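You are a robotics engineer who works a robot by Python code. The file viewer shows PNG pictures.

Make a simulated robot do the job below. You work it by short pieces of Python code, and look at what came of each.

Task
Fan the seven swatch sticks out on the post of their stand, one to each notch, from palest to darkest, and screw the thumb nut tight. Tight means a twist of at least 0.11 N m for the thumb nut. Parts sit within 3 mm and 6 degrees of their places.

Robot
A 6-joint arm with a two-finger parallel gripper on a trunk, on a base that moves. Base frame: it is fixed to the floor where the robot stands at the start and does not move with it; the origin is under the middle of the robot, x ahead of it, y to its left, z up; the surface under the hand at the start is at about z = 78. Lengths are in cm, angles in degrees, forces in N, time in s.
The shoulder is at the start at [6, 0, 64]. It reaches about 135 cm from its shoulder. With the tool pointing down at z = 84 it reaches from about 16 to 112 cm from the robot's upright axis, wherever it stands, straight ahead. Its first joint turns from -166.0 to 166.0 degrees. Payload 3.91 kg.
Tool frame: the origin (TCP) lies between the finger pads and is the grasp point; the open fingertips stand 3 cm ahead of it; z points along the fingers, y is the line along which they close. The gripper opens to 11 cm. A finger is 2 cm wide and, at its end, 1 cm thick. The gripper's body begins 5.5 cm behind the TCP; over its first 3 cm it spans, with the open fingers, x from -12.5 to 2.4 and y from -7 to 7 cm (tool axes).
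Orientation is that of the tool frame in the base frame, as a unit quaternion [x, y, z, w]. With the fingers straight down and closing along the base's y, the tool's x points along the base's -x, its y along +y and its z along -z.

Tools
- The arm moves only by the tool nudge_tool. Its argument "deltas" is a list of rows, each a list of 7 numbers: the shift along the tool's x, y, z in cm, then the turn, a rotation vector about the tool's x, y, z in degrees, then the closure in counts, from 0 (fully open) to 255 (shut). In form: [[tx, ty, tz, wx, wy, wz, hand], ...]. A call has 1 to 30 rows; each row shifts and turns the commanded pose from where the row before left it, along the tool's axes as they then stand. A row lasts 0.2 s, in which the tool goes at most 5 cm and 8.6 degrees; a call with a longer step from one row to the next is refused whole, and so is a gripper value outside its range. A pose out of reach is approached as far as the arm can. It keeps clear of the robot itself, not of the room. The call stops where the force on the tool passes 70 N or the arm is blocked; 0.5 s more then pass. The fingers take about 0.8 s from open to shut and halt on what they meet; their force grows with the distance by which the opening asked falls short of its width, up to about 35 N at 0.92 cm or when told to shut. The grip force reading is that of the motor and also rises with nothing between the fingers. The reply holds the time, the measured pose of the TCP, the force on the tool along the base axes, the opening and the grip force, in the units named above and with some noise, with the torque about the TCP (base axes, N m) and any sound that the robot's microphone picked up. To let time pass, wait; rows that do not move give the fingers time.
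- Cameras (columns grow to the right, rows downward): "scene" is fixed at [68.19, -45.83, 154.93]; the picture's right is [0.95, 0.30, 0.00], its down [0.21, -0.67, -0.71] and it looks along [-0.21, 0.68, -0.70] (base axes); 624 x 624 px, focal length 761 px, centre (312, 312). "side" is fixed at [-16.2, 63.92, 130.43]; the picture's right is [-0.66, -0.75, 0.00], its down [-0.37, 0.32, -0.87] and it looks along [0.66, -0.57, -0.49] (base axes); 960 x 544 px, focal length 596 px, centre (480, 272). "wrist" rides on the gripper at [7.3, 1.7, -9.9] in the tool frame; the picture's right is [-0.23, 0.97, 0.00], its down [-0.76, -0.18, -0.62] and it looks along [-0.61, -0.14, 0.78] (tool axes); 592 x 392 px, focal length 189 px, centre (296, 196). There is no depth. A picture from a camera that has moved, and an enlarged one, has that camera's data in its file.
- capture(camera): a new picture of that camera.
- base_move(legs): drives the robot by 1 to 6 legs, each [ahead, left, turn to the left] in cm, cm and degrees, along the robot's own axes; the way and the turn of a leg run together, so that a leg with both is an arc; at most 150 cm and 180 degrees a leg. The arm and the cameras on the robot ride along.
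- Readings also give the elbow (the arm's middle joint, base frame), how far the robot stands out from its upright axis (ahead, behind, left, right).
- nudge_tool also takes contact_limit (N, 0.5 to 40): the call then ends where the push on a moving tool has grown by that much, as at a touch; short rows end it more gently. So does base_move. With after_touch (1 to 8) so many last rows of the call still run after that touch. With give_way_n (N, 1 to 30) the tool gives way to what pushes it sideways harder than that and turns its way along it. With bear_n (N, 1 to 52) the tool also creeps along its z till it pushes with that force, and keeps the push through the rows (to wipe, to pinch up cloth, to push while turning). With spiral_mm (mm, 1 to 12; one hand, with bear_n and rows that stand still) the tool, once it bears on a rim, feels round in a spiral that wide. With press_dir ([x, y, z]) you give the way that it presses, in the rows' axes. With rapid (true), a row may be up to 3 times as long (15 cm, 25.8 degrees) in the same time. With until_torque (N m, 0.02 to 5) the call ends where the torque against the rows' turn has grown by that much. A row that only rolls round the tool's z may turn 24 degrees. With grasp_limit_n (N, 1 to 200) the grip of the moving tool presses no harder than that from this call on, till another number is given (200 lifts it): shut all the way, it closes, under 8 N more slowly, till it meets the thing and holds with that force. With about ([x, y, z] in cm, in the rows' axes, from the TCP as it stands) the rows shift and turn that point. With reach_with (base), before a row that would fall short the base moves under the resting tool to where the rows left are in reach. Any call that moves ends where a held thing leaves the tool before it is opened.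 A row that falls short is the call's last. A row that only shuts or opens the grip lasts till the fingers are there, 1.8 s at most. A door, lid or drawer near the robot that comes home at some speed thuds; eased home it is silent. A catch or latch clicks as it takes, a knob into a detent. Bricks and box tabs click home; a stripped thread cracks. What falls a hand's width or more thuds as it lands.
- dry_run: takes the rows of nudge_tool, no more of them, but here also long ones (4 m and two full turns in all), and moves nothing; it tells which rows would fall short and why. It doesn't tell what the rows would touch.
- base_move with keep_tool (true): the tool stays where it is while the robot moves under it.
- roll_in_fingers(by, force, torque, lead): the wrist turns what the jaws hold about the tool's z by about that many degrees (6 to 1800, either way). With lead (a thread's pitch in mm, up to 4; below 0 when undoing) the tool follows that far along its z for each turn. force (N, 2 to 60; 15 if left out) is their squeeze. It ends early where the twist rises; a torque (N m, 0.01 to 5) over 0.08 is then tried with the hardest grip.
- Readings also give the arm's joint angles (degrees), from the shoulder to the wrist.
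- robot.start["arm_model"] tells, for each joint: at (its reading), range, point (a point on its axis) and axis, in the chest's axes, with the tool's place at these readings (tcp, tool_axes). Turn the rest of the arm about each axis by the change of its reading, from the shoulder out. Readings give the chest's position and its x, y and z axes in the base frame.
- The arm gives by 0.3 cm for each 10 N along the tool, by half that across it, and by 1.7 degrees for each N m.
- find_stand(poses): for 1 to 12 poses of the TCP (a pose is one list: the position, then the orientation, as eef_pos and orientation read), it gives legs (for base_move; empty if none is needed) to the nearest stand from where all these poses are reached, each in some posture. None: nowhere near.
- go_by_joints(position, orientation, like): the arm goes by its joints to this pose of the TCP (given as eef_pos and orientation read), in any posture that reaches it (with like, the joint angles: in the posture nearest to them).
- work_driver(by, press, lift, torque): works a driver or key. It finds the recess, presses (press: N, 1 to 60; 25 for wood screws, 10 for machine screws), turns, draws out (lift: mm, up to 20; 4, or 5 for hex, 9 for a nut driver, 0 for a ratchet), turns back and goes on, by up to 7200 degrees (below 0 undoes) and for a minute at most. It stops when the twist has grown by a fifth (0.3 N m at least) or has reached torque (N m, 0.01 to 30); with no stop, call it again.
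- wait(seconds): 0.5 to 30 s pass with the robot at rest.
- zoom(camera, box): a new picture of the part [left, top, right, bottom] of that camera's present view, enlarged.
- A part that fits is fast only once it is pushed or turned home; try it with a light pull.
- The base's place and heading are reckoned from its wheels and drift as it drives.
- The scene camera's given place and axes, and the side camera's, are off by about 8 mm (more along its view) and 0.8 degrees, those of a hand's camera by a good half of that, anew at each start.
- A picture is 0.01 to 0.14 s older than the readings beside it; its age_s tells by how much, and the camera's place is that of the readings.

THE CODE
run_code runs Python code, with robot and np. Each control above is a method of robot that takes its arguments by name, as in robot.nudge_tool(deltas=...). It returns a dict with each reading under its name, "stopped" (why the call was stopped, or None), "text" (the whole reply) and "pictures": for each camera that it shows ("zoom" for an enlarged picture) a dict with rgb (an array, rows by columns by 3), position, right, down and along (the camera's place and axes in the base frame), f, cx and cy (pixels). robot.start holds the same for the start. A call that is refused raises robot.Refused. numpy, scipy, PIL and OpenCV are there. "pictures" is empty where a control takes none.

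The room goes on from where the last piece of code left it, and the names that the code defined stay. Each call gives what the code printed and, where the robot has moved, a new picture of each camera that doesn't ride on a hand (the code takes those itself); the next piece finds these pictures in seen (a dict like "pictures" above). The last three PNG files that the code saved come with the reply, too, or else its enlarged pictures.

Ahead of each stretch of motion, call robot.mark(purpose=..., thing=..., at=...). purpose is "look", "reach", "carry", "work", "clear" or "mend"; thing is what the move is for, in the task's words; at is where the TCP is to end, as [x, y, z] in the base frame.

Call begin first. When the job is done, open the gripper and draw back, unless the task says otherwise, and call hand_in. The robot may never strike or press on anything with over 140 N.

Request:
begin()

```text
The code runs in /workdir/runs/start0.
t: 0.0
eef_pos: [33.35, 35.47, 111.69]
orientation: [0.0, 1.0, 0.001, 0.0]
force: [0.0, 0.1, 0.1]
torque: [0.0, -0.05, -0.01]
gripper_width: 11.0
grip_force: 0.0
joint angles: [-52.4, -13.7, 0.0, 98.5, 0.1, 95.1, 52.5]
elbow: [0.45, -7.81, 122.87]
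robot x, y, heading: [0.17, 0.33, 0.2]
stands out: [46.0, 30.5, 42.4, 30.5]
chest position: [6.11, -0.02, 63.97]
chest axes: [[1.0, 0.0, -0.0015], [0.0, 1.0, -0.0007], [0.0015, 0.0007, 1.0]]
at 0 s; pictures: scene, side
```

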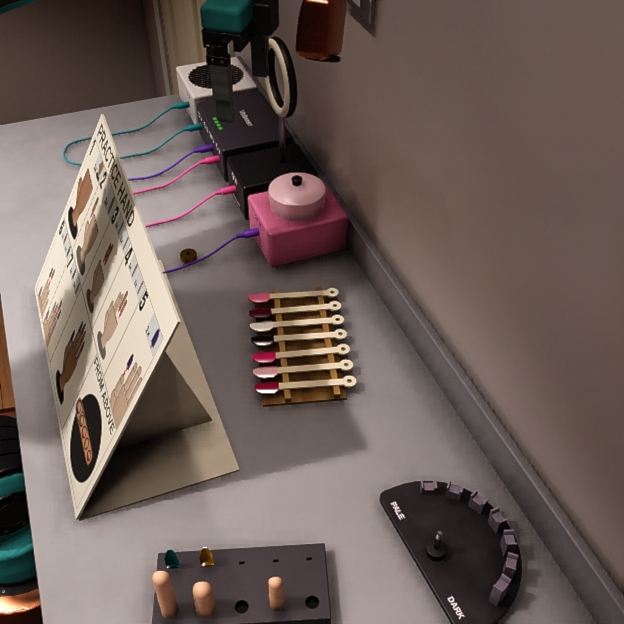

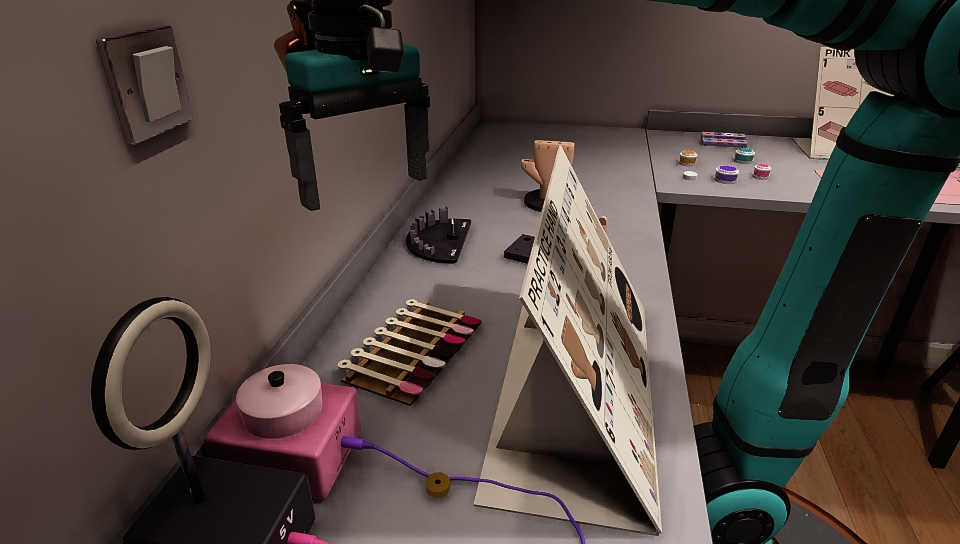

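```python
from PIL import Image
print({k:(v if k not in('pictures','text') else None) for k,v in robot.start.items()})
def save(p,name):
    Image.fromarray(np.asarray(p['rgb']).astype(np.uint8)).save(name)
z1=robot.zoom(camera='scene',box=[235,275,375,415])['pictures']['zoom']; save(z1,'a.png')
z2=robot.zoom(camera='scene',box=[370,464,530,624])['pictures']['zoom']; save(z2,'b.png')
z3=robot.zoom(camera='side',box=[390,190,490,280])['pictures']['zoom']; save(z3,'c.png')
print({k:v for k,v in z1.items() if k!='rgb'}, z1['rgb'].shape)
```

```text
{'stopped': None, 'text': None, 't': 0.0, 'eef_pos': [33.35, 35.47, 111.69], 'orientation': [0.0, 1.0, 0.001, 0.0], 'force': [0.0, 0.1, 0.1], 'torque': [0.0, -0.05, -0.01], 'gripper_width': 11.0, 'grip_force': 0.0, 'joint angles': [-52.4, -13.7, 0.0, 98.5, 0.1, 95.1, 52.5], 'elbow': [0.45, -7.81, 122.87], 'robot x, y, heading': [0.17, 0.33, 0.2], 'stands out': [46.0, 30.5, 42.4, 30.5], 'chest position': [6.11, -0.02, 63.97], 'chest axes': [[1.0, 0.0, -0.0015], [0.0, 1.0, -0.0007], [0.0015, 0.0007, 1.0]], 'pictures': None, 'arm_model': {'at': [-52.44, -13.71, 0.0, 98.48, 0.06, 95.08, 52.46], 'range': [[-164.0, 164.0], [-84.0, 118.0], [0.0, 0.0], [2.0, 147.0], [-164.0, 164.0], [-115.0, 115.0], [-172.0, 172.0]], 'point': [[-0.07, -0.03, -14.94], [-0.1, -0.04, 0.06], [-2.69, -3.4, 17.33], [-6.01, -7.66, 58.73], [4.35, 5.82, 64.96], [26.94, 35.19, 68.41], [26.96, 35.22, 61.41]], 'axis': [[0.0015, 0.0007, -1.0], [-0.7927, 0.6096, -0.0008], [0.0, 0.0, 0.0], [-0.7927, 0.6096, -0.0008], [0.607, 0.7893, 0.0927], [-0.7927, 0.6096, 0.0002], [0.0024, 0.0034, -1.0]], 'slides': [False, False, False, False, False, False, False], 'tcp': [26.99, 35.26, 47.91], 'tool_axes': [[-1.0, 0.0002, -0.0024], [0.0002, 1.0, 0.0034], [0.0024, 0.0034, -1.0]]}}
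{'position': array([ 68.19, -45.83, 154.93]), 'right': array([0.9535, 0.3014, 0.    ]), 'down': array([ 0.2114, -0.6688, -0.7127]), 'along': array([-0.2148,  0.6796, -0.7014]), 'f': 3391.7, 'cx': 343.2, 'cy': 164.9, 'age_s': 0.086} (624, 624, 3)
at 0 s; pictures: a.png, b.png, c.png
```

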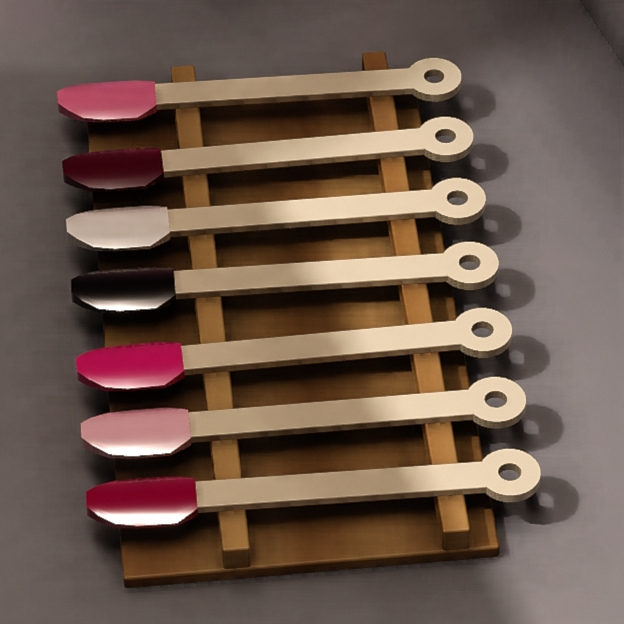

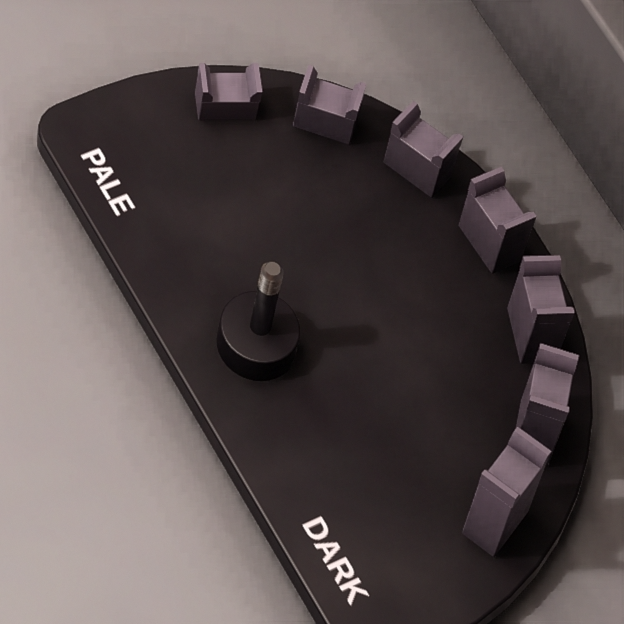

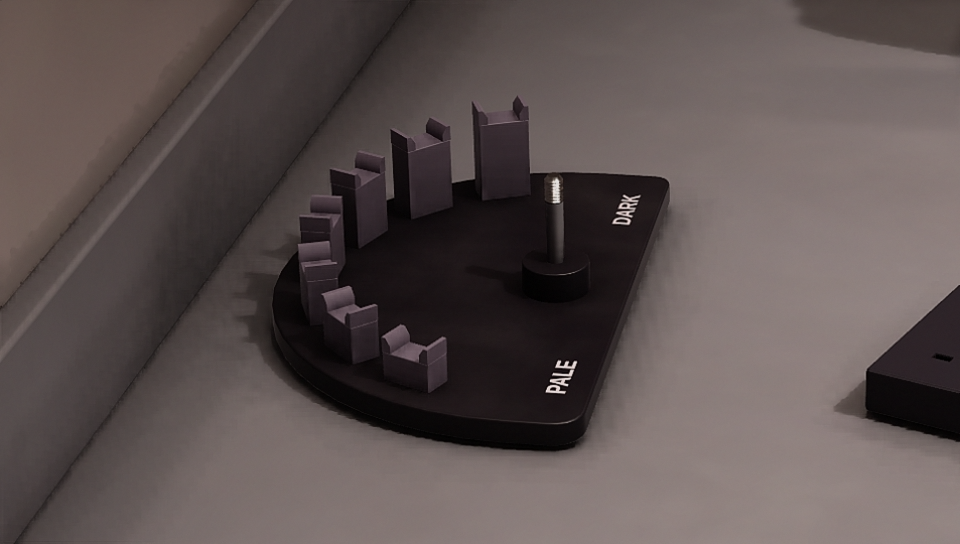

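```python
z4=robot.zoom(camera='side',box=[310,292,510,408])['pictures']['zoom']; save(z4,'a.png')
z5=robot.zoom(camera='side',box=[400,462,480,508])['pictures']['zoom']; save(z5,'b.png')
w0=robot.capture(camera='wrist')['pictures']['wrist']; save(w0,'c.png')
print({k:v for k,v in w0.items() if k!='rgb'})
for z in (z2,z3,z4,z5): print({k:v for k,v in z.items() if k!='rgb'})
```

```text
{'position': array([ 26.08,  37.14, 121.69]), 'right': array([0.2288, 0.9735, 0.0024]), 'down': array([ 0.7613, -0.1805,  0.6227]), 'along': array([ 0.6066, -0.1406, -0.7825]), 'f': 189.2, 'cx': 296.0, 'cy': 196.0, 'age_s': 0.05}
{'position': array([ 68.19, -45.83, 154.93]), 'right': array([0.9535, 0.3014, 0.    ]), 'down': array([ 0.2114, -0.6688, -0.7127]), 'along': array([-0.2148,  0.6796, -0.7014]), 'f': 2967.7, 'cx': -226.2, 'cy': -592.8, 'age_s': 0.086}
{'position': array([-16.2 ,  63.92, 130.43]), 'right': array([-0.656 , -0.7547,  0.    ]), 'down': array([-0.3667,  0.3187, -0.8741]), 'along': array([ 0.6597, -0.5734, -0.4858]), 'f': 3600.0, 'cx': 721.8, 'cy': 495.6, 'age_s': 0.111}
{'position': array([-16.2 ,  63.92, 130.43]), 'right': array([-0.656 , -0.7547,  0.    ]), 'down': array([-0.3667,  0.3187, -0.8741]), 'along': array([ 0.6597, -0.5734, -0.4858]), 'f': 2793.1, 'cx': 808.3, 'cy': -93.8, 'age_s': 0.111}
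{'position': array([-16.2 ,  63.92, 130.43]), 'right': array([-0.656 , -0.7547,  0.    ]), 'down': array([-0.3667,  0.3187, -0.8741]), 'along': array([ 0.6597, -0.5734, -0.4858]), 'f': 7043.4, 'cx': 953.0, 'cy': -2247.0, 'age_s': 0.111}
at 0 s; pictures: a.png, b.png, c.png
```

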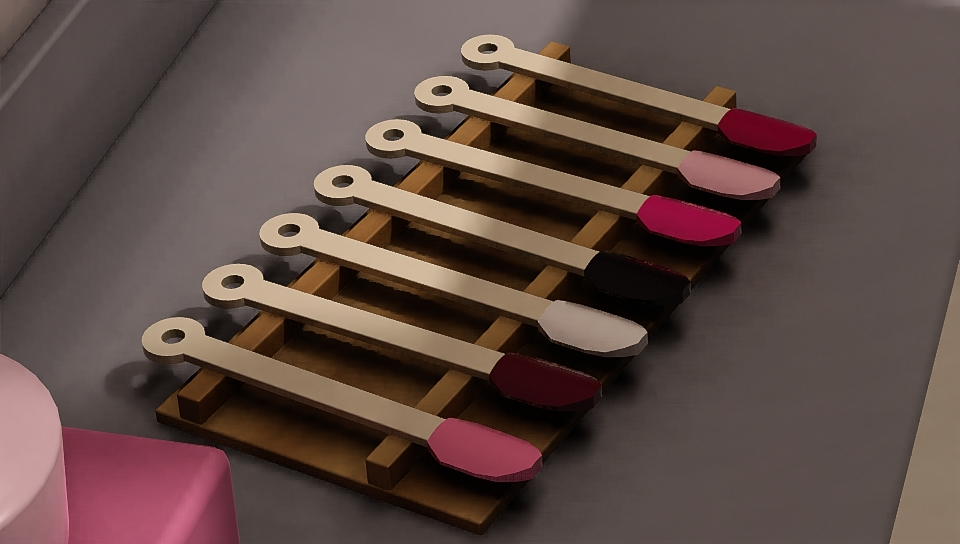

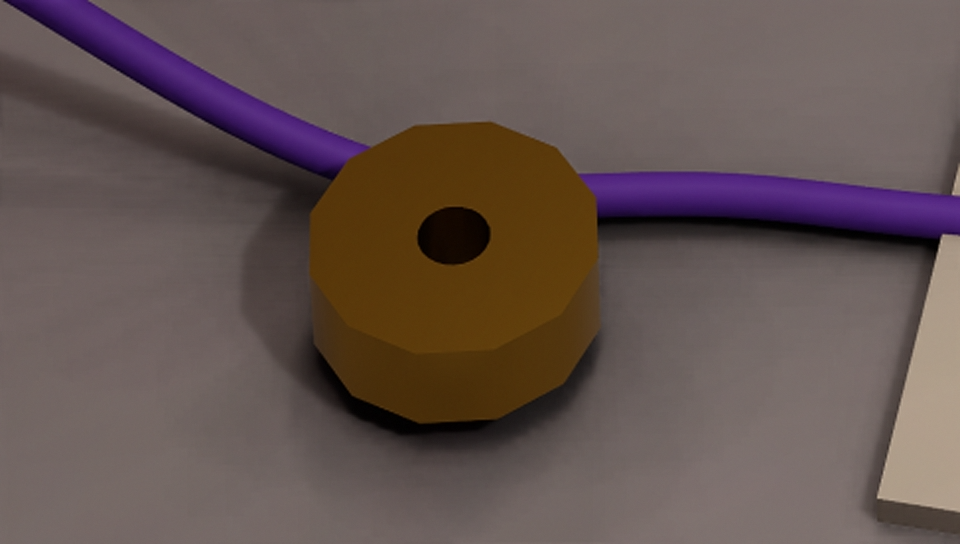

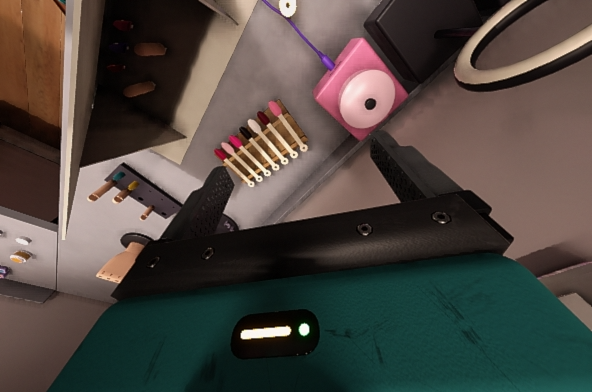

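```python
from scipy.spatial.transform import Rotation as Rot
np.set_printoptions(precision=2,suppress=True,linewidth=150)
def ray(p,u,v):
    d=np.array(p['along'])+np.array(p['right'])*(u-p['cx'])/p['f']+np.array(p['down'])*(v-p['cy'])/p['f']
    return np.array(p['position'],float),d/np.linalg.norm(d)
def tri(*obs):
    A=np.zeros((3,3));b=np.zeros(3);rs=[]
    for p,u,v in obs:
        o,d=ray(p,u,v);M=np.eye(3)-np.outer(d,d);A+=M;b+=M@o;rs.append((o,M))
    x=np.linalg.solve(A,b)
    return x,np.array([np.linalg.norm(M@(x-o)) for o,M in rs])
def onz(p,u,v,z):
    o,d=ray(p,u,v);return o+d*(z-o[2])/d[2]
def proj(p,x):
    d=np.array(x)-np.array(p['position']);k=d@np.array(p['along'])
    return np.stack([p['cx']+p['f']*(d@np.array(p['right']))/k,p['cy']+p['f']*(d@np.array(p['down']))/k],-1)
S0=robot.start['pictures']['scene'];D0=robot.start['pictures']['side']
hs=[(434,76),(445,136),(457,198),(469,262),(482,329),(495,399),(509,471)]
hd=[(173,336),(232,282),(289,230),(342,181),(393,135),(441,90),(487,48)]
for a,b in zip(hs,hd): print(tri((z1,*a),(z4,*b)))
ts=[(57,98),(62,168),(66,226),(71,287),(76,366),(81,431),(86,501)]
td=[(541,460),(601,387),(647,337),(689,287),(740,229),(779,182),(816,138)]
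print('tips')
for a,b in zip(ts,td): print(tri((z1,*a),(z4,*b)))
print('post top',tri((z2,271,269),(z3,554,177)))
print('post base',tri((z2,261,327),(z3,556,261)))
print('nut',tri((S0,188,254),(z5,454,236)))
print('card top far',tri((S0,102,114),(D0,521,297)))
print('card top near',tri((S0,179,321),(D0,561,146)))
print('card foot',tri((S0,239,469),(D0,515,330)))
print('pot knob',tri((S0,297,179),(D0,276,376)))
print('ring light top',tri((S0,275,37),(D0,165,297)))
for uv in [(345,255),(590,620),(460,420)]: print('wall foot',onz(S0,*uv,78))
for uv in [(239,469),(79,519),(0,300),(40,620)]: print('card foot/edge',onz(S0,*uv,78))
for uv in [(476,505),(660,532)]: print('card foot/edge',onz(D0,*uv,78))
z6=robot.zoom(camera='scene',box=[180,0,310,130])['pictures']['zoom']; save(z6,'a.png')
z7=robot.zoom(camera='side',box=[160,0,560,226])['pictures']['zoom']; save(z7,'b.png')
z8=robot.zoom(camera='scene',box=[138,204,238,304])['pictures']['zoom']; save(z8,'c.png')
```

```text
(array([46.56, 34.02, 78.17]), array([0.53, 0.53]))
(array([47.72, 31.31, 78.21]), array([0.51, 0.51]))
(array([48.89, 28.58, 78.28]), array([0.47, 0.47]))
(array([50.05, 25.88, 78.34]), array([0.45, 0.45]))
(array([51.21, 23.17, 78.39]), array([0.41, 0.41]))
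(array([52.38, 20.46, 78.46]), array([0.39, 0.39]))
(array([53.53, 17.76, 78.52]), array([0.36, 0.36]))
tips
(array([34.96, 29.03, 78.16]), array([0.36, 0.36]))
(array([36.34, 25.87, 78.29]), array([0.34, 0.34]))
(array([37.37, 23.41, 78.29]), array([0.29, 0.29]))
(array([38.46, 20.93, 78.31]), array([0.27, 0.27]))
(array([39.78, 17.83, 78.34]), array([0.24, 0.24]))
(array([40.87, 15.32, 78.45]), array([0.21, 0.21]))
(array([41.97, 12.78, 78.5 ]), array([0.19, 0.19]))
post top (array([68.8 , -2.86, 82.29]), array([0.14, 0.14]))
post base (array([68.87, -2.9 , 79.22]), array([0.12, 0.12]))
nut (array([22.07, 36.38, 77.22]), array([0.43, 0.43]))
card top far (array([ 14.85,  31.79, 103.11]), array([0.29, 0.29]))
card top near (array([ 40.91,  -1.45, 103.96]), array([0.1, 0.1]))
card foot (array([42.91,  4.22, 72.49]), array([0.33, 0.33]))
pot knob (array([37.15, 46.52, 88.22]), array([0.69, 0.69]))
ring light top (array([ 30.51,  56.1 , 105.42]), array([0.4, 0.4]))
wall foot [45.72 42.35 78.  ]
wall foot [85.22 -5.49 78.  ]
wall foot [68.25 15.84 78.  ]
card foot/edge [44.37  0.66 78.  ]
card foot/edge [ 29.59 -10.99  78.  ]
card foot/edge [ 0.3  17.32 78.  ]
card foot/edge [ 31.66 -22.42  78.  ]
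card foot/edge [16.78 35.82 78.  ]
card foot/edge [ 2.02 23.88 78.  ]
at 0 s; pictures: a.png, b.png, c.png
```

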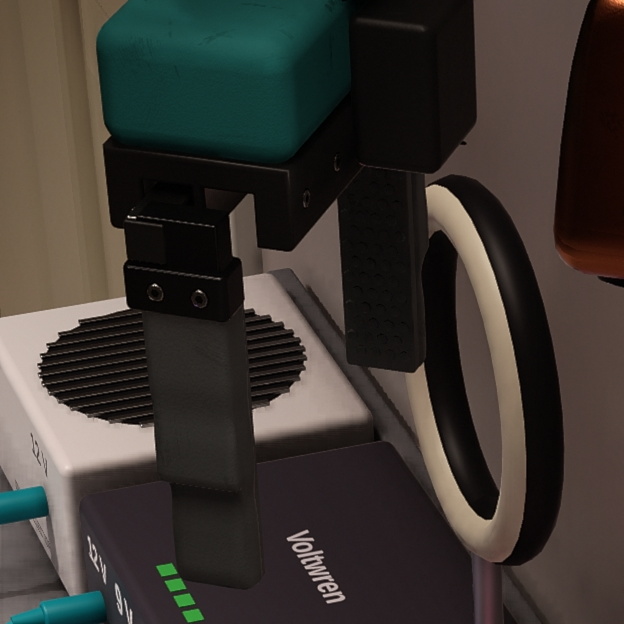

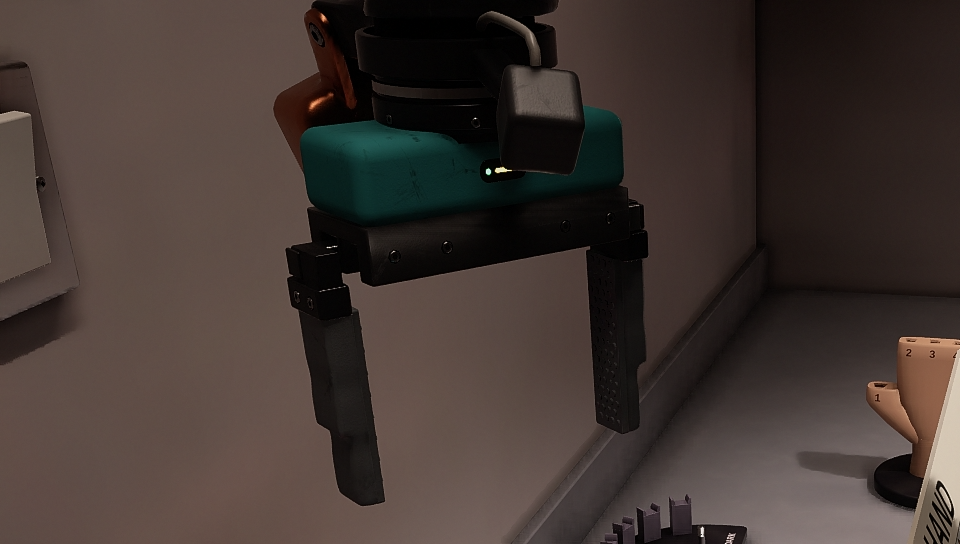

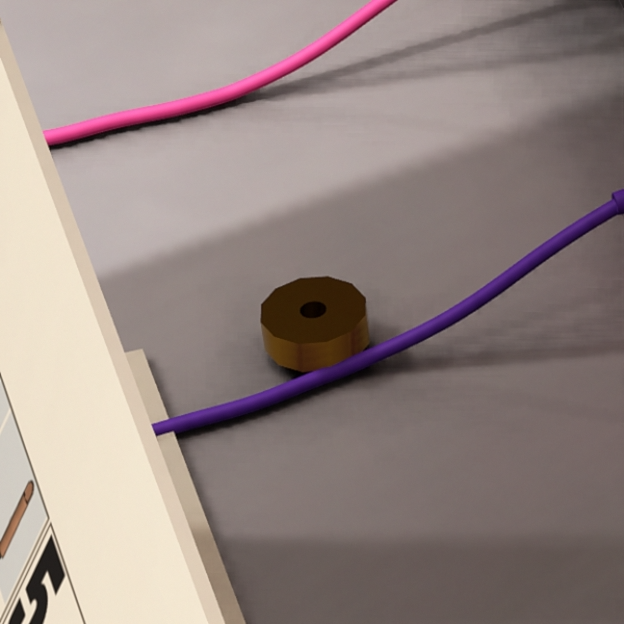

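```python
z9=robot.zoom(camera='side',box=[600,0,960,204])['pictures']['zoom']; save(z9,'a.png')
z10=robot.zoom(camera='side',box=[600,340,960,544])['pictures']['zoom']; save(z10,'b.png')
z11=robot.zoom(camera='scene',box=[0,364,260,624])['pictures']['zoom']; save(z11,'c.png')
AM=robot.start['arm_model']
cp=np.array(robot.start['chest position']);ca=np.array(robot.start['chest axes'])
for p in AM['point']+[AM['tcp']]:
    x=cp+np.array(p)@ca
    print(x,proj(D0,x),proj(S0,x))
```

```text
[ 6.02 -0.06 49.03] [700.92 551.26] [ 20.47 515.3 ]
[ 6.01 -0.06 64.03] [720.22 482.22] [ -7.91 459.87]
[ 3.45 -3.41 81.31] [779.45 384.73] [-82.68 395.96]
[  0.19  -7.64 122.71] [943.43  35.53] [-330.57  107.67]
[ 10.56   5.85 128.92] [782.79 -39.13] [-143.82  -14.5 ]
[ 33.15  35.22 132.31] [347.34 -85.76] [ 224.91 -129.21]
[ 33.16  35.24 125.31] [355.78   8.63] [230.2  -57.76]
[ 33.17  35.27 111.81] [369.49 159.5 ] [238.71  58.69]
at 0 s; pictures: a.png, b.png, c.png
```

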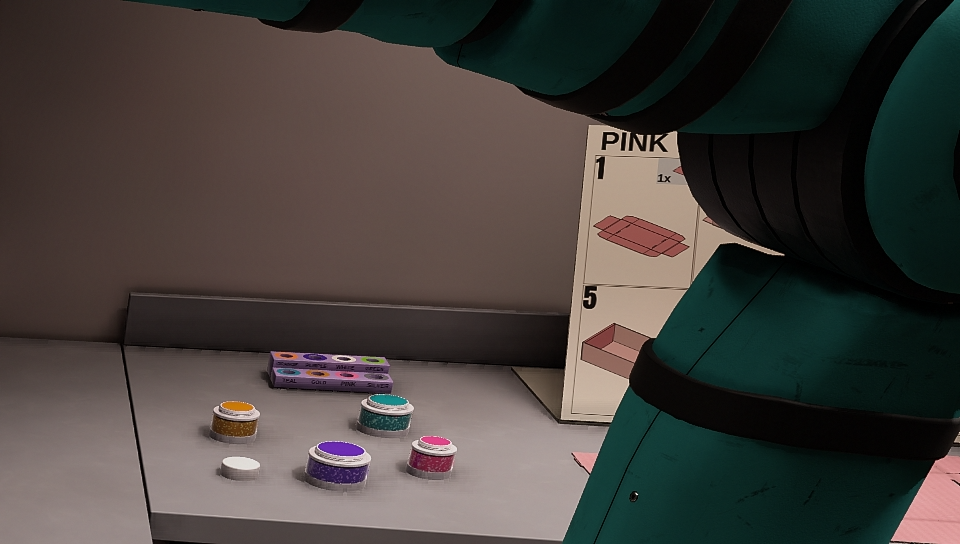

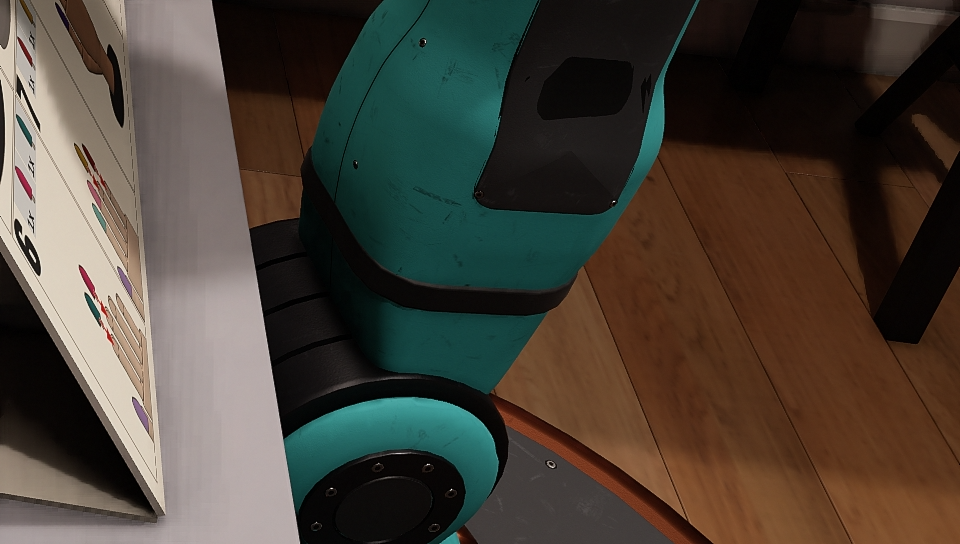

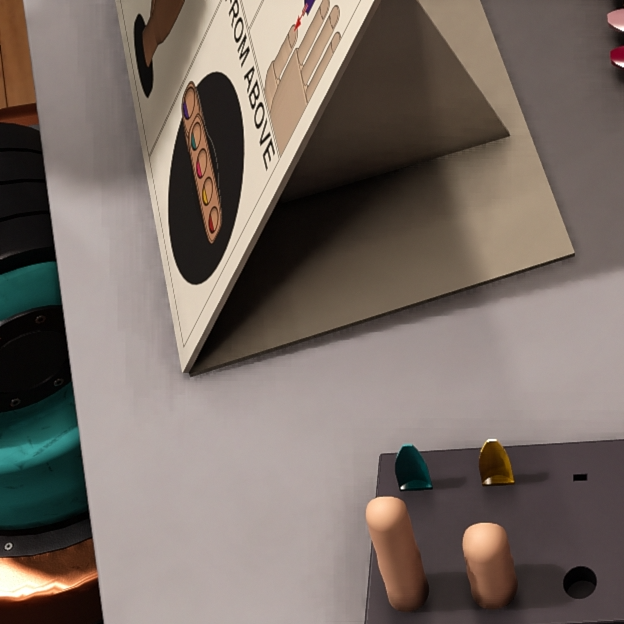

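```python
for i in range(4):
    r=robot.capture(camera='wrist'); p=r['pictures']['wrist']
    print([k for k in r], r.get('eef_pos'), r.get('orientation'), p['position'].tolist(), p['along'].tolist())
wz1=robot.zoom(camera='wrist',box=[190,92,340,192])['pictures']['zoom']; save(wz1,'a.png')
wz2=robot.zoom(camera='wrist',box=[330,80,450,160])['pictures']['zoom']; save(wz2,'b.png')
wz3=robot.zoom(camera='wrist',box=[0,0,330,260])['pictures']['zoom']; save(wz3,'c.png')
for z in (wz1,wz2,wz3): print({k:v for k,v in z.items() if k!='rgb'},z['rgb'].shape)
```

```text
['stopped', 'text', 'taken', 'pictures'] None None [26.08, 37.14, 121.69] [0.6066, -0.1406, -0.7825]
['stopped', 'text', 'taken', 'pictures'] None None [26.08, 37.14, 121.69] [0.6066, -0.1406, -0.7825]
['stopped', 'text', 'taken', 'pictures'] None None [26.08, 37.14, 121.69] [0.6066, -0.1406, -0.7825]
['stopped', 'text', 'taken', 'pictures'] None None [26.08, 37.14, 121.69] [0.6066, -0.1406, -0.7825]
{'position': array([ 26.08,  37.14, 121.69]), 'right': array([0.23, 0.97, 0.  ]), 'down': array([ 0.76, -0.18,  0.62]), 'along': array([ 0.61, -0.14, -0.78]), 'f': 741.6, 'cx': 417.5, 'cy': 407.7, 'age_s': 0.05} (392, 592, 3)
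{'position': array([ 26.08,  37.14, 121.69]), 'right': array([0.23, 0.97, 0.  ]), 'down': array([ 0.76, -0.18,  0.62]), 'along': array([ 0.61, -0.14, -0.78]), 'f': 927.0, 'cx': -164.6, 'cy': 568.4, 'age_s': 0.05} (392, 592, 3)
{'position': array([ 26.08,  37.14, 121.69]), 'right': array([0.23, 0.97, 0.  ]), 'down': array([ 0.76, -0.18,  0.62]), 'along': array([ 0.61, -0.14, -0.78]), 'f': 285.2, 'cx': 446.3, 'cy': 295.5, 'age_s': 0.05} (392, 592, 3)
at 0 s; pictures: a.png, b.png, c.png
```

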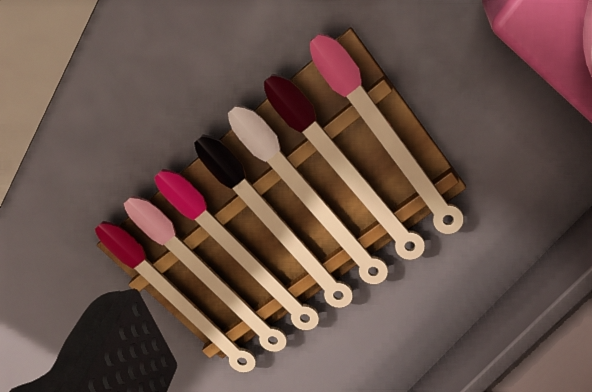

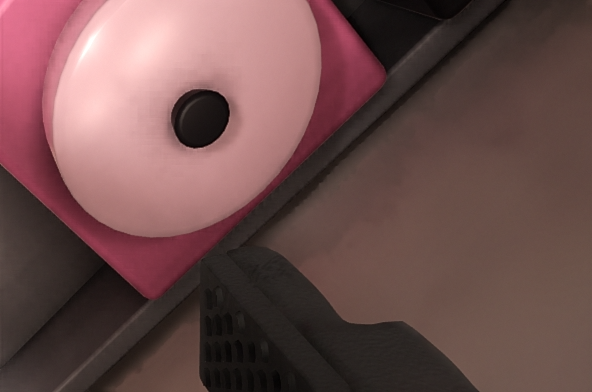

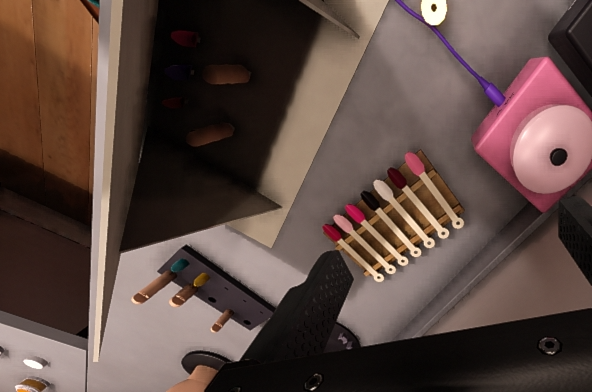

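```python
import cv2
from scipy.optimize import least_squares
from scipy.ndimage import map_coordinates, gaussian_filter
SZ={'scene':(624,624),'side':(960,544),'wrist':(592,392)}
def zpx(cam,u,v,k=6):
    W,H=SZ[cam];w=W/k;h=H/k
    l=int(round(np.clip(u-w/2,0,W-w)));t=int(round(np.clip(v-h/2,0,H-h)))
    p=robot.zoom(camera=cam,box=[l,t,min(W,int(round(l+w))),min(H,int(round(t+h)))])['pictures']['zoom'];p['cam']=cam
    return p
def conv(p,q,u,v): # pixel of p -> pixel of q (same camera place)
    return np.array([(u-p['cx'])/p['f']*q['f']+q['cx'],(v-p['cy'])/p['f']*q['f']+q['cy']])
def crop(p,u,v,h=30,s=5,marks=()):
    im=np.asarray(p['rgb']).astype(np.uint8);u0=int(round(u))-h;v0=int(round(v))-h
    M=np.array([[s,0,(-u0+.5)*s-.5],[0,s,(-v0+.5)*s-.5]],float)
    o=cv2.warpAffine(im,M,(2*h*s,2*h*s),flags=cv2.INTER_CUBIC)
    for m in marks:
        cv2.circle(o,(int((m[0]-u0)*s),int((m[1]-v0)*s)),1,(0,255,0),-1)
    return o
def hole_edge(p,c3,rh=0.34,rout=0.6,zaxis=(0,0,1),uv=None,frac=0.12):
    # finds the upper rim of a ring's hole; returns centre pixel (continuous coords), radius in cm, edge pixels
    g=gaussian_filter(np.asarray(p['rgb']).astype(float).mean(2),0.7)
    c=np.array(c3,float)
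    if uv is not None: c=onz(p,*uv,c[2])
    for it in range(3):
        P=[]
        for a in np.radians(np.arange(0,360,7.5)):
            rr=np.linspace(rout,0.1,90);X=c+np.outer(rr,[np.cos(a),np.sin(a),0]);q=proj(p,X)
            I=map_coordinates(g,[q[:,1]-.5,q[:,0]-.5],order=1);b=np.median(I[:15])
            k=np.where(np.abs(I-b)>frac*b)[0]
            if len(k)==0 or k[0]<5: continue
            dI=np.abs(np.gradient(I));j=k[0]-4+np.argmax(dI[k[0]-4:k[0]+7]);P.append(X[j])
        P=np.array(P)
        s=least_squares(lambda x:np.linalg.norm(P[:,:2]-x[:2],axis=1)-x[2],[c[0],c[1],rh],loss='soft_l1',f_scale=0.01)
        c[:2]=s.x[:2]
    return proj(p,c),s.x[2],proj(p,P)
hw=[(448,219),(410,245),(373,270),(338,294),(305,317),(273,339),(242,361)]
OBS=[];tiles=[]
for i in range(7):
    X,_=tri((z1,*hs[i]),(z4,*hd[i]));col=[]
    for cam,P0,zz,uv in (('scene',S0,z1,hs[i]),('side',D0,z4,hd[i]),('wrist',w0,wz1,hw[i])):
        p=zpx(cam,*conv(zz,P0,*uv));c,r,E=hole_edge(p,X,uv=conv(zz,p,*uv))
        print(i,cam,c,round(r,3));OBS.append((cam,p,'h%d'%i,c,0));col.append(crop(p,*c,h=34,s=2,marks=E))
    tiles.append(np.vstack(col))
Image.fromarray(np.hstack(tiles)).save('a.png')
def bright(im,g=0.5): return (255*(np.asarray(im)/255.)**g).astype(np.uint8)
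def grid(p,g=1.0,step=50):
    o=bright(p['rgb'],g).copy()
    for u in range(0,o.shape[1],step):
        for v in range(0,o.shape[0],step): cv2.circle(o,(u,v),1,(0,255,255),-1)
    return o
fs=zpx('scene',238,85);fd1=zpx('side',310,170);fd2=zpx('side',415,145)
Image.fromarray(grid(fs,.5)).save('b.png');Image.fromarray(np.vstack([grid(fd1,.5),grid(fd2,.5)])).save('c.png')
```

```text
0 scene [314.3  312.59] 0.336
0 side [477.62 273.5 ] 0.355
0 wrist [297.91 199.73] 0.342
1 scene [311.78 308.98] 0.336
1 side [481.63 269.8 ] 0.352
1 wrist [293.29 198.05] 0.342
2 scene [309.72 314.47] 0.334
2 side [481.91 269.71] 0.351
2 wrist [297.22 200.48] 0.34
3 scene [314.3  311.24] 0.336
3 side [478.27 273.07] 0.35
3 wrist [297.76 201.16] 0.338
4 scene [313.58 311.46] 0.337
4 side [483.2  273.69] 0.351
4 wrist [294.61 200.38] 0.339
5 scene [313.54 309.47] 0.337
5 side [479.04 271.14] 0.349
5 wrist [293.61 198.14] 0.341
6 scene [314.31 311.36] 0.338
6 side [483.76 271.26] 0.349
6 wrist [294.51 200.43] 0.341
at 0 s; pictures: a.png, b.png, c.png
```

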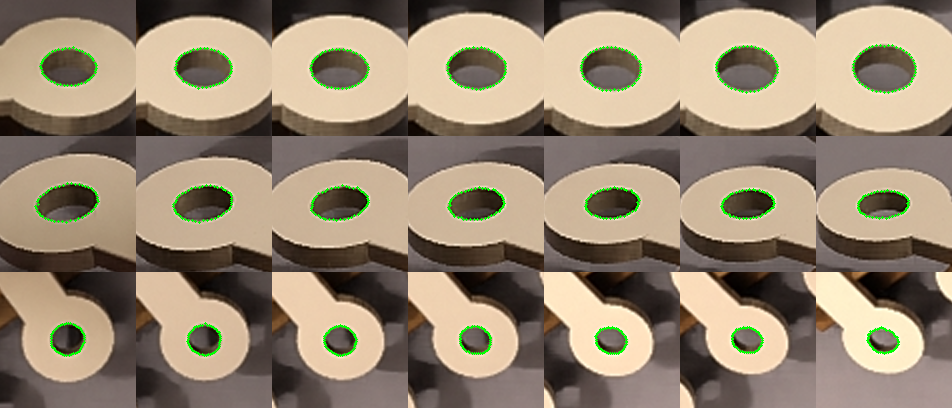

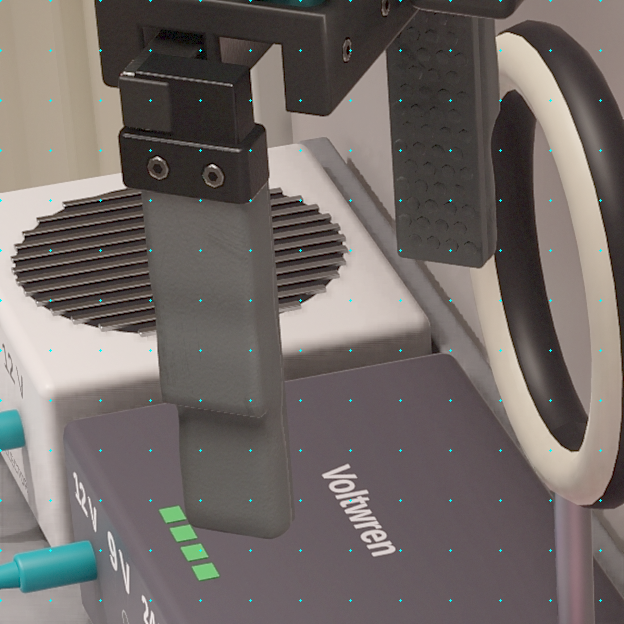

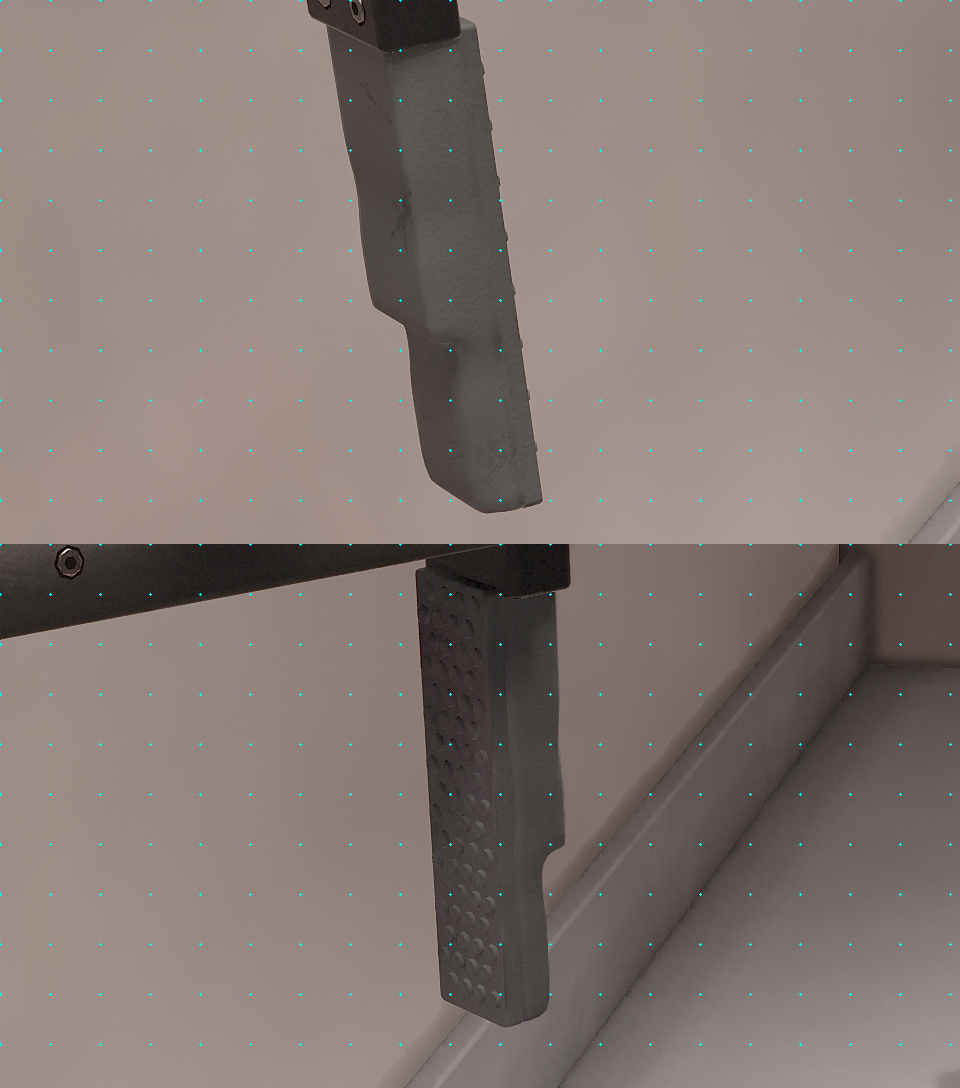

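```python
def cross(p,u,v,h=25,s=4,g=0.6,label=''):
    im=bright(p['rgb'],g)
    M=np.array([[s,0,(-(u-h)+.5)*s-.5],[0,s,(-(v-h)+.5)*s-.5]],float)
    o=cv2.warpAffine(im,M,(2*h*s,2*h*s),flags=cv2.INTER_CUBIC);c=h*s
    for k in range(-(h//5)*5,h+1,5):
        o[c-1:c+1,max(0,c+k*s-1):c+k*s+1]=(0,255,0) if k else (255,0,0);o[max(0,c+k*s-1):c+k*s+1,c-1:c+1]=(0,255,0) if k else (255,0,0)
    cv2.putText(o,label,(2,12),cv2.FONT_HERSHEY_SIMPLEX,0.42,(255,255,0),1)
    return o
def mosaic(t,n,name):
    t=list(t)
    while len(t)%n: t.append(np.zeros_like(t[0]))
    Image.fromarray(np.vstack([np.hstack(t[i:i+n]) for i in range(0,len(t),n)])).save(name)
BASEP={'scene':S0,'side':D0,'wrist':w0}
cand=[('side',z7,'sPPa',394,257),('side',z7,'sPPb',447,247),('side',z7,'sPMb',565,226),('side',z7,'sPMa',609,218),
('wrist',w0,'sPPa',441,217.5),('wrist',w0,'sPPb',364.5,230),('wrist',w0,'sPMb',208.5,253.5),('wrist',w0,'sPMa',154,262),
('scene',fs,'sMMa',347,50),('scene',fs,'sMMb',386,6),('scene',fs,'fPM',158,167),('scene',fs,'fMM',212,175),('side',z7,'fMP',297,297),('side',z7,'fPP',311,304),
('scene',z8,'nut',313,310),('side',z5,'nut',454,236),('wrist',wz3,'nut',434,9),
('scene',z2,'ptop',271,269),('side',z3,'ptop',554,177),
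('scene',S0,'cardN',179,321),('side',D0,'cardN',561,146),('wrist',wz3,'cardN',98,362),
('scene',S0,'cardF',102,114),('side',D0,'cardF',521,297)]
CZ=[];t=[]
for i,(cam,zz,nm,u,v) in enumerate(cand):
    p=zpx(cam,*conv(zz,BASEP[cam],u,v));c=conv(zz,p,u,v);CZ.append([cam,p,nm,c]);t.append(cross(p,*c,h=50 if cam=='wrist' else 25,s=2 if cam=='wrist' else 4,label='%d %s %s'%(i,cam,nm)))
mosaic(t,6,'a.png')
T0=(np.array(robot.start['eef_pos']),Rot.from_quat(robot.start['orientation']))
for nm,x in (('AP',(1,5.5,3)),('BP',(-1,5.5,3)),('AM',(1,-5.5,3)),('BM',(-1,-5.5,3))):
    X=T0[0]+T0[1].apply(x);print(nm,[proj(p,X) for p in (fs,fd1,fd2,wz1,wz2)])
```

```text
AP [array([387.02, 168.37]), array([568.01, 487.75]), array([-59.69, 637.15]), array([701.25, 186.38]), array([190.08, 291.76])]
BP [array([473.64, 181.38]), array([507.61, 451.03]), array([-120.09,  600.43]), array([700.91, 281.85]), array([189.67, 411.08])]
AM [array([191.83, 413.08]), array([1138.8 ,  327.53]), array([511.1 , 476.93]), array([141.93, 307.01]), array([-509.06,  442.54])]
BM [array([284.62, 428.3 ]), array([1072.54,  297.81]), array([444.84, 447.21]), array([183.5 , 384.23]), array([-457.1 ,  539.06])]
at 0 s; pictures: a.png
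```

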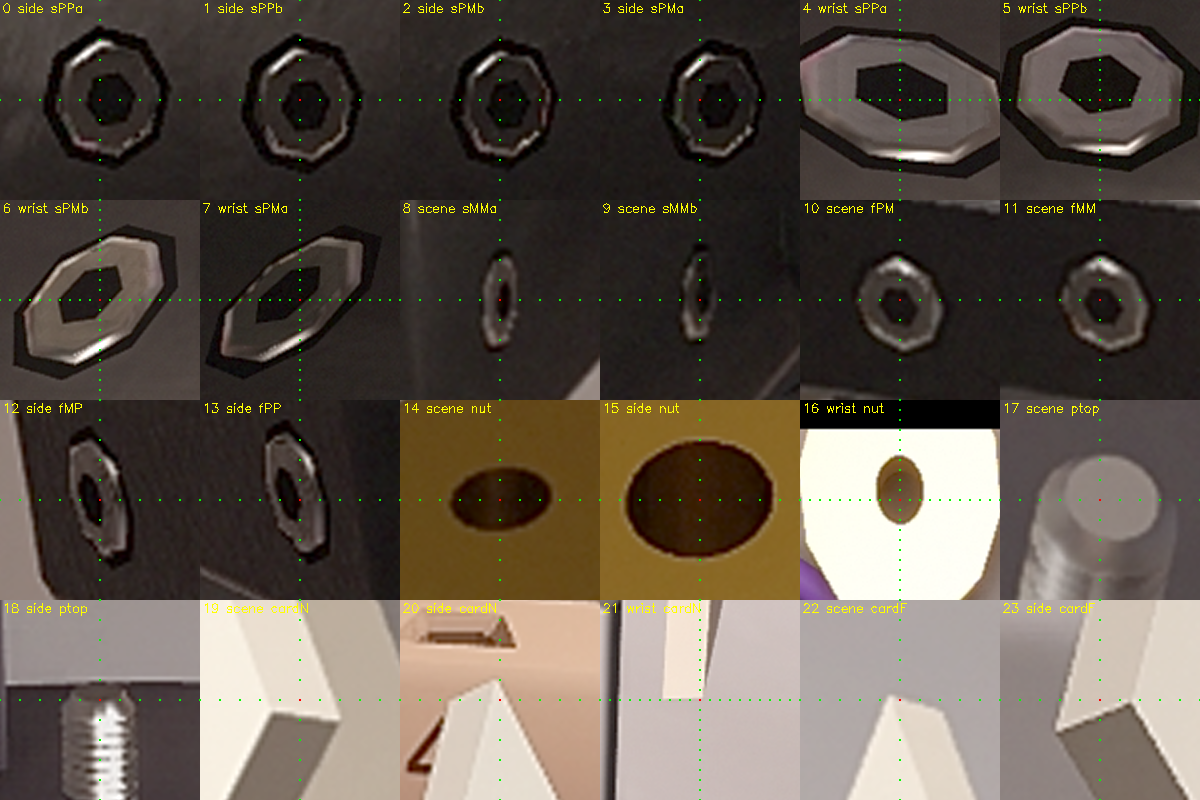

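```python
off=[(11,-1),(6,4),(7,3),(16,0),(2,-9),(0,-16),(-9,-6),(-12,-6),(3,0),(2,-4),(-1,6),(3,6),(-9,-3),(-10,-6),(1,-1),(0,-1),(0,-10),(13,-2),(-1,-8),(-27,11),(-2,-21),(-37,-1),(-11,-6),(31,2)]
OBS=[o for o in OBS if o[2][0]=='h']
for (cam,p,nm,c),o in zip(CZ,off): OBS.append((cam,p,nm,c+np.array(o)/(2 if cam=='wrist' else 4),0))
for i,o in zip(range(19,24),[(40,20),(-51,2),(4,-3),(44,11),(-44,31)]):
    cam,p,nm,c=CZ[i];OBS.append((cam,p,nm+'b',c+np.array(o)/(2 if cam=='wrist' else 4),0))
for cam,p,nm,c in [('scene',fs,'AP',(398,257)),('scene',fs,'BP',(484,268)),('side',fd1,'AP',(542,503)),('side',fd2,'AM',(508,483)),('side',fd2,'BM',(441,455)),
   ('wrist',wz2,'AP',(200,260)),('wrist',wz2,'BP',(200,376)),('wrist',wz1,'AM',(139,290)),('wrist',wz1,'BM',(178,365))]:
    OBS.append((cam,p,nm,np.array(c,float),0))
POSES=[dict(p=T0[0],R=T0[1],w=11.0,stand=0)]
def toolpt(nm,g,w):
    s={'P':1,'M':-1}
    if nm in('AP','BP','AM','BM'): return np.array([g[7]*(1 if nm[0]=='A' else -1),s[nm[1]]*(w/2+g[9]),g[8]])
    if nm[0]=='s' and nm[1] in s: return np.array([s[nm[1]]*g[0],s[nm[2]]*(g[1] if nm[3]=='a' else g[2]),g[3]])
    if nm[0]=='f' and nm[1] in s: return np.array([s[nm[1]]*g[4],s[nm[2]]*(w/2+g[5]),g[6]])
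    return None
G0=np.array([2.1,5.5,3.5,-6.5,0.6,2,-4,1,3,0.]);GS=np.array([1,1,1,1,1,1,1,.04,.04,.04])
def camfix(p,c):
    Rm=np.array([p['right'],p['down'],p['along']],float).T
    R2=Rm@Rot.from_rotvec(np.radians(c[3:])).as_matrix()
    q=dict(p);q['position']=np.array(p['position'])+Rm@c[:3];q['right'],q['down'],q['along']=R2.T
    return q
def xf(q,Rm,t):
    q=dict(q);q['position']=Rm@q['position']+t
    for k in('right','down','along'): q[k]=Rm@q[k]
    return q
CAL={};LEVEL=[['h%d'%i for i in range(7)],['cardN','cardF'],['cardNb','cardFb']];VERT=[]
def BA(verbose=True):
    global CAL,WP,GEO,STD
    names=sorted({o[2] for o in OBS if toolpt(o[2],G0,11) is None})
    X0=[tri(*[(o[1],*o[3]) for o in OBS if o[2]==n])[0] for n in names]
    ns=max(p['stand'] for p in POSES)
    x0=np.concatenate([np.zeros(18),G0,np.zeros(6*len(POSES)),np.zeros(3*ns),np.ravel(X0)])
    def un(x):
        k=28+6*len(POSES)
        return dict(zip(('scene','side','wrist'),x[:18].reshape(3,6))),x[18:28],x[28:k].reshape(-1,6),np.vstack([np.zeros(3),x[k:k+3*ns].reshape(-1,3)]),dict(zip(names,x[k+3*ns:].reshape(-1,3)))
    def res(x,show=False):
        C,g,dp,st,W=un(x);r=[];TT=[]
        for P,d in zip(POSES,dp):
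            Rd=Rot.from_rotvec(np.radians(d[3:])).as_matrix();t=P['p']+d[:3]-Rd@P['p']
            s=st[P['stand']];Rs=Rot.from_euler('z',s[2],degrees=True).as_matrix()
            TT.append((Rs@Rd,Rs@t+[s[0],s[1],0]))
        for cam,p,nm,uv,k in OBS:
            q=camfix(p,C[cam]);P=POSES[k]
            if cam=='wrist': q=xf(q,*TT[k])
            X=toolpt(nm,g,P['w'])
            X=W[nm] if X is None else TT[k][0]@(P['p']+P['R'].apply(X))+TT[k][1]
            dep=(X-q['position'])@q['along'];e=(proj(q,X)-uv)*dep/p['f']
            sg=0.05 if nm[0] in 'AB' else 0.02
            if show and np.abs(e).max()>0.04: print('  ',cam,nm,k,e)
            r+=list(e/sg)
        for cam,k in(('scene',1),('side',1),('wrist',.55)): r+=list(C[cam]/(k*np.array([.5,.5,.9,.5,.5,.5])))
        r+=list((g-G0)/GS);r+=list((dp/np.array([.02,.02,.02,.06,.06,.06])).ravel());r+=list((st/np.array([1,1,1.])).ravel())
        for L in LEVEL:
            z=np.array([W[n][2] for n in L]);r+=list((z-z.mean())/0.01)
        for a,b in VERT: r+=list((W[a]-W[b])[:2]/0.01)
        return np.array(r)
    s=least_squares(res,x0,loss='soft_l1',f_scale=2)
    CAL,GEO,dp,STD,WP=un(s.x);res(s.x,verbose)
    cov=np.linalg.inv(s.jac.T@s.jac);sd=un(np.sqrt(np.diag(cov)))
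    if verbose:
        print('cost',s.cost,len(s.fun));
        for c in CAL: print(c,CAL[c],sd[0][c])
        print(GEO,STD)
        for n in names: print(n,WP[n],sd[4][n])
BA()
```

```text
side AM 0 [-0.05  0.01]
   wrist BP 0 [-0.01  0.04]
   wrist AM 0 [-0.03 -0.04]
cost 12.703844577419646 166
scene [-0.85 -0.24  0.48  0.96  0.27  0.35] [0.19 0.21 0.6  0.06 0.1  0.11]
side [ 0.21 -0.63  0.95 -0.31 -0.14 -0.11] [0.14 0.09 0.37 0.04 0.12 0.1 ]
wrist [-0.09  0.39  0.16 -0.11  0.21  0.2 ] [0.02 0.04 0.1  0.08 0.09 0.09]
[ 2.35  4.59  2.52 -6.41  0.55  1.65 -4.85  0.97  3.01  0.07] [[0. 0. 0.]]
cardF [ 13.96  32.94 104.53] [0.13 0.06 0.07]
cardFb [ 14.17  33.1  104.38] [0.12 0.06 0.07]
cardN [ 39.91  -0.14 104.53] [0.09 0.23 0.07]
cardNb [ 40.11   0.04 104.38] [0.09 0.23 0.07]
h0 [45.57 34.68 79.7 ] [0.1  0.06 0.19]
h1 [46.72 32.02 79.7 ] [0.1  0.06 0.19]
h2 [47.87 29.36 79.7 ] [0.11 0.07 0.19]
h3 [49.02 26.69 79.7 ] [0.12 0.08 0.19]
h4 [50.17 24.03 79.7 ] [0.12 0.1  0.19]
h5 [51.32 21.37 79.7 ] [0.13 0.11 0.19]
h6 [52.47 18.7  79.7 ] [0.14 0.12 0.19]
nut [21.42 37.13 79.3 ] [0.09 0.05 0.2 ]
ptop [67.68 -1.74 83.02] [0.24 0.25 0.18]
at 0 s; pictures: none, as the robot has not moved
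```

```python
def fx(p,cam=None): return camfix(p,CAL[cam or p['cam']])
for p in (S0,z1,z2,z6,z8,z11): p['cam']='scene'
for p in (D0,z3,z4,z5,z7,z9,z10): p['cam']='side'
for p in (w0,wz1,wz2,wz3): p['cam']='wrist'
def zat(cam,X,k=6): return zpx(cam,*proj(fx(BASEP[cam]),X),k)
ps=zat('scene',[67.7,-1.7,81],12);pd=zat('side',[70,0,80.5],7);pr=zat('scene',[48.5,16.5,79],7)
Image.fromarray(grid(ps,.5)).save('a.png');Image.fromarray(grid(pd,.5)).save('b.png');Image.fromarray(grid(pr,.7)).save('c.png')
```

```text
at 0 s; pictures: a.png, b.png, c.png
```

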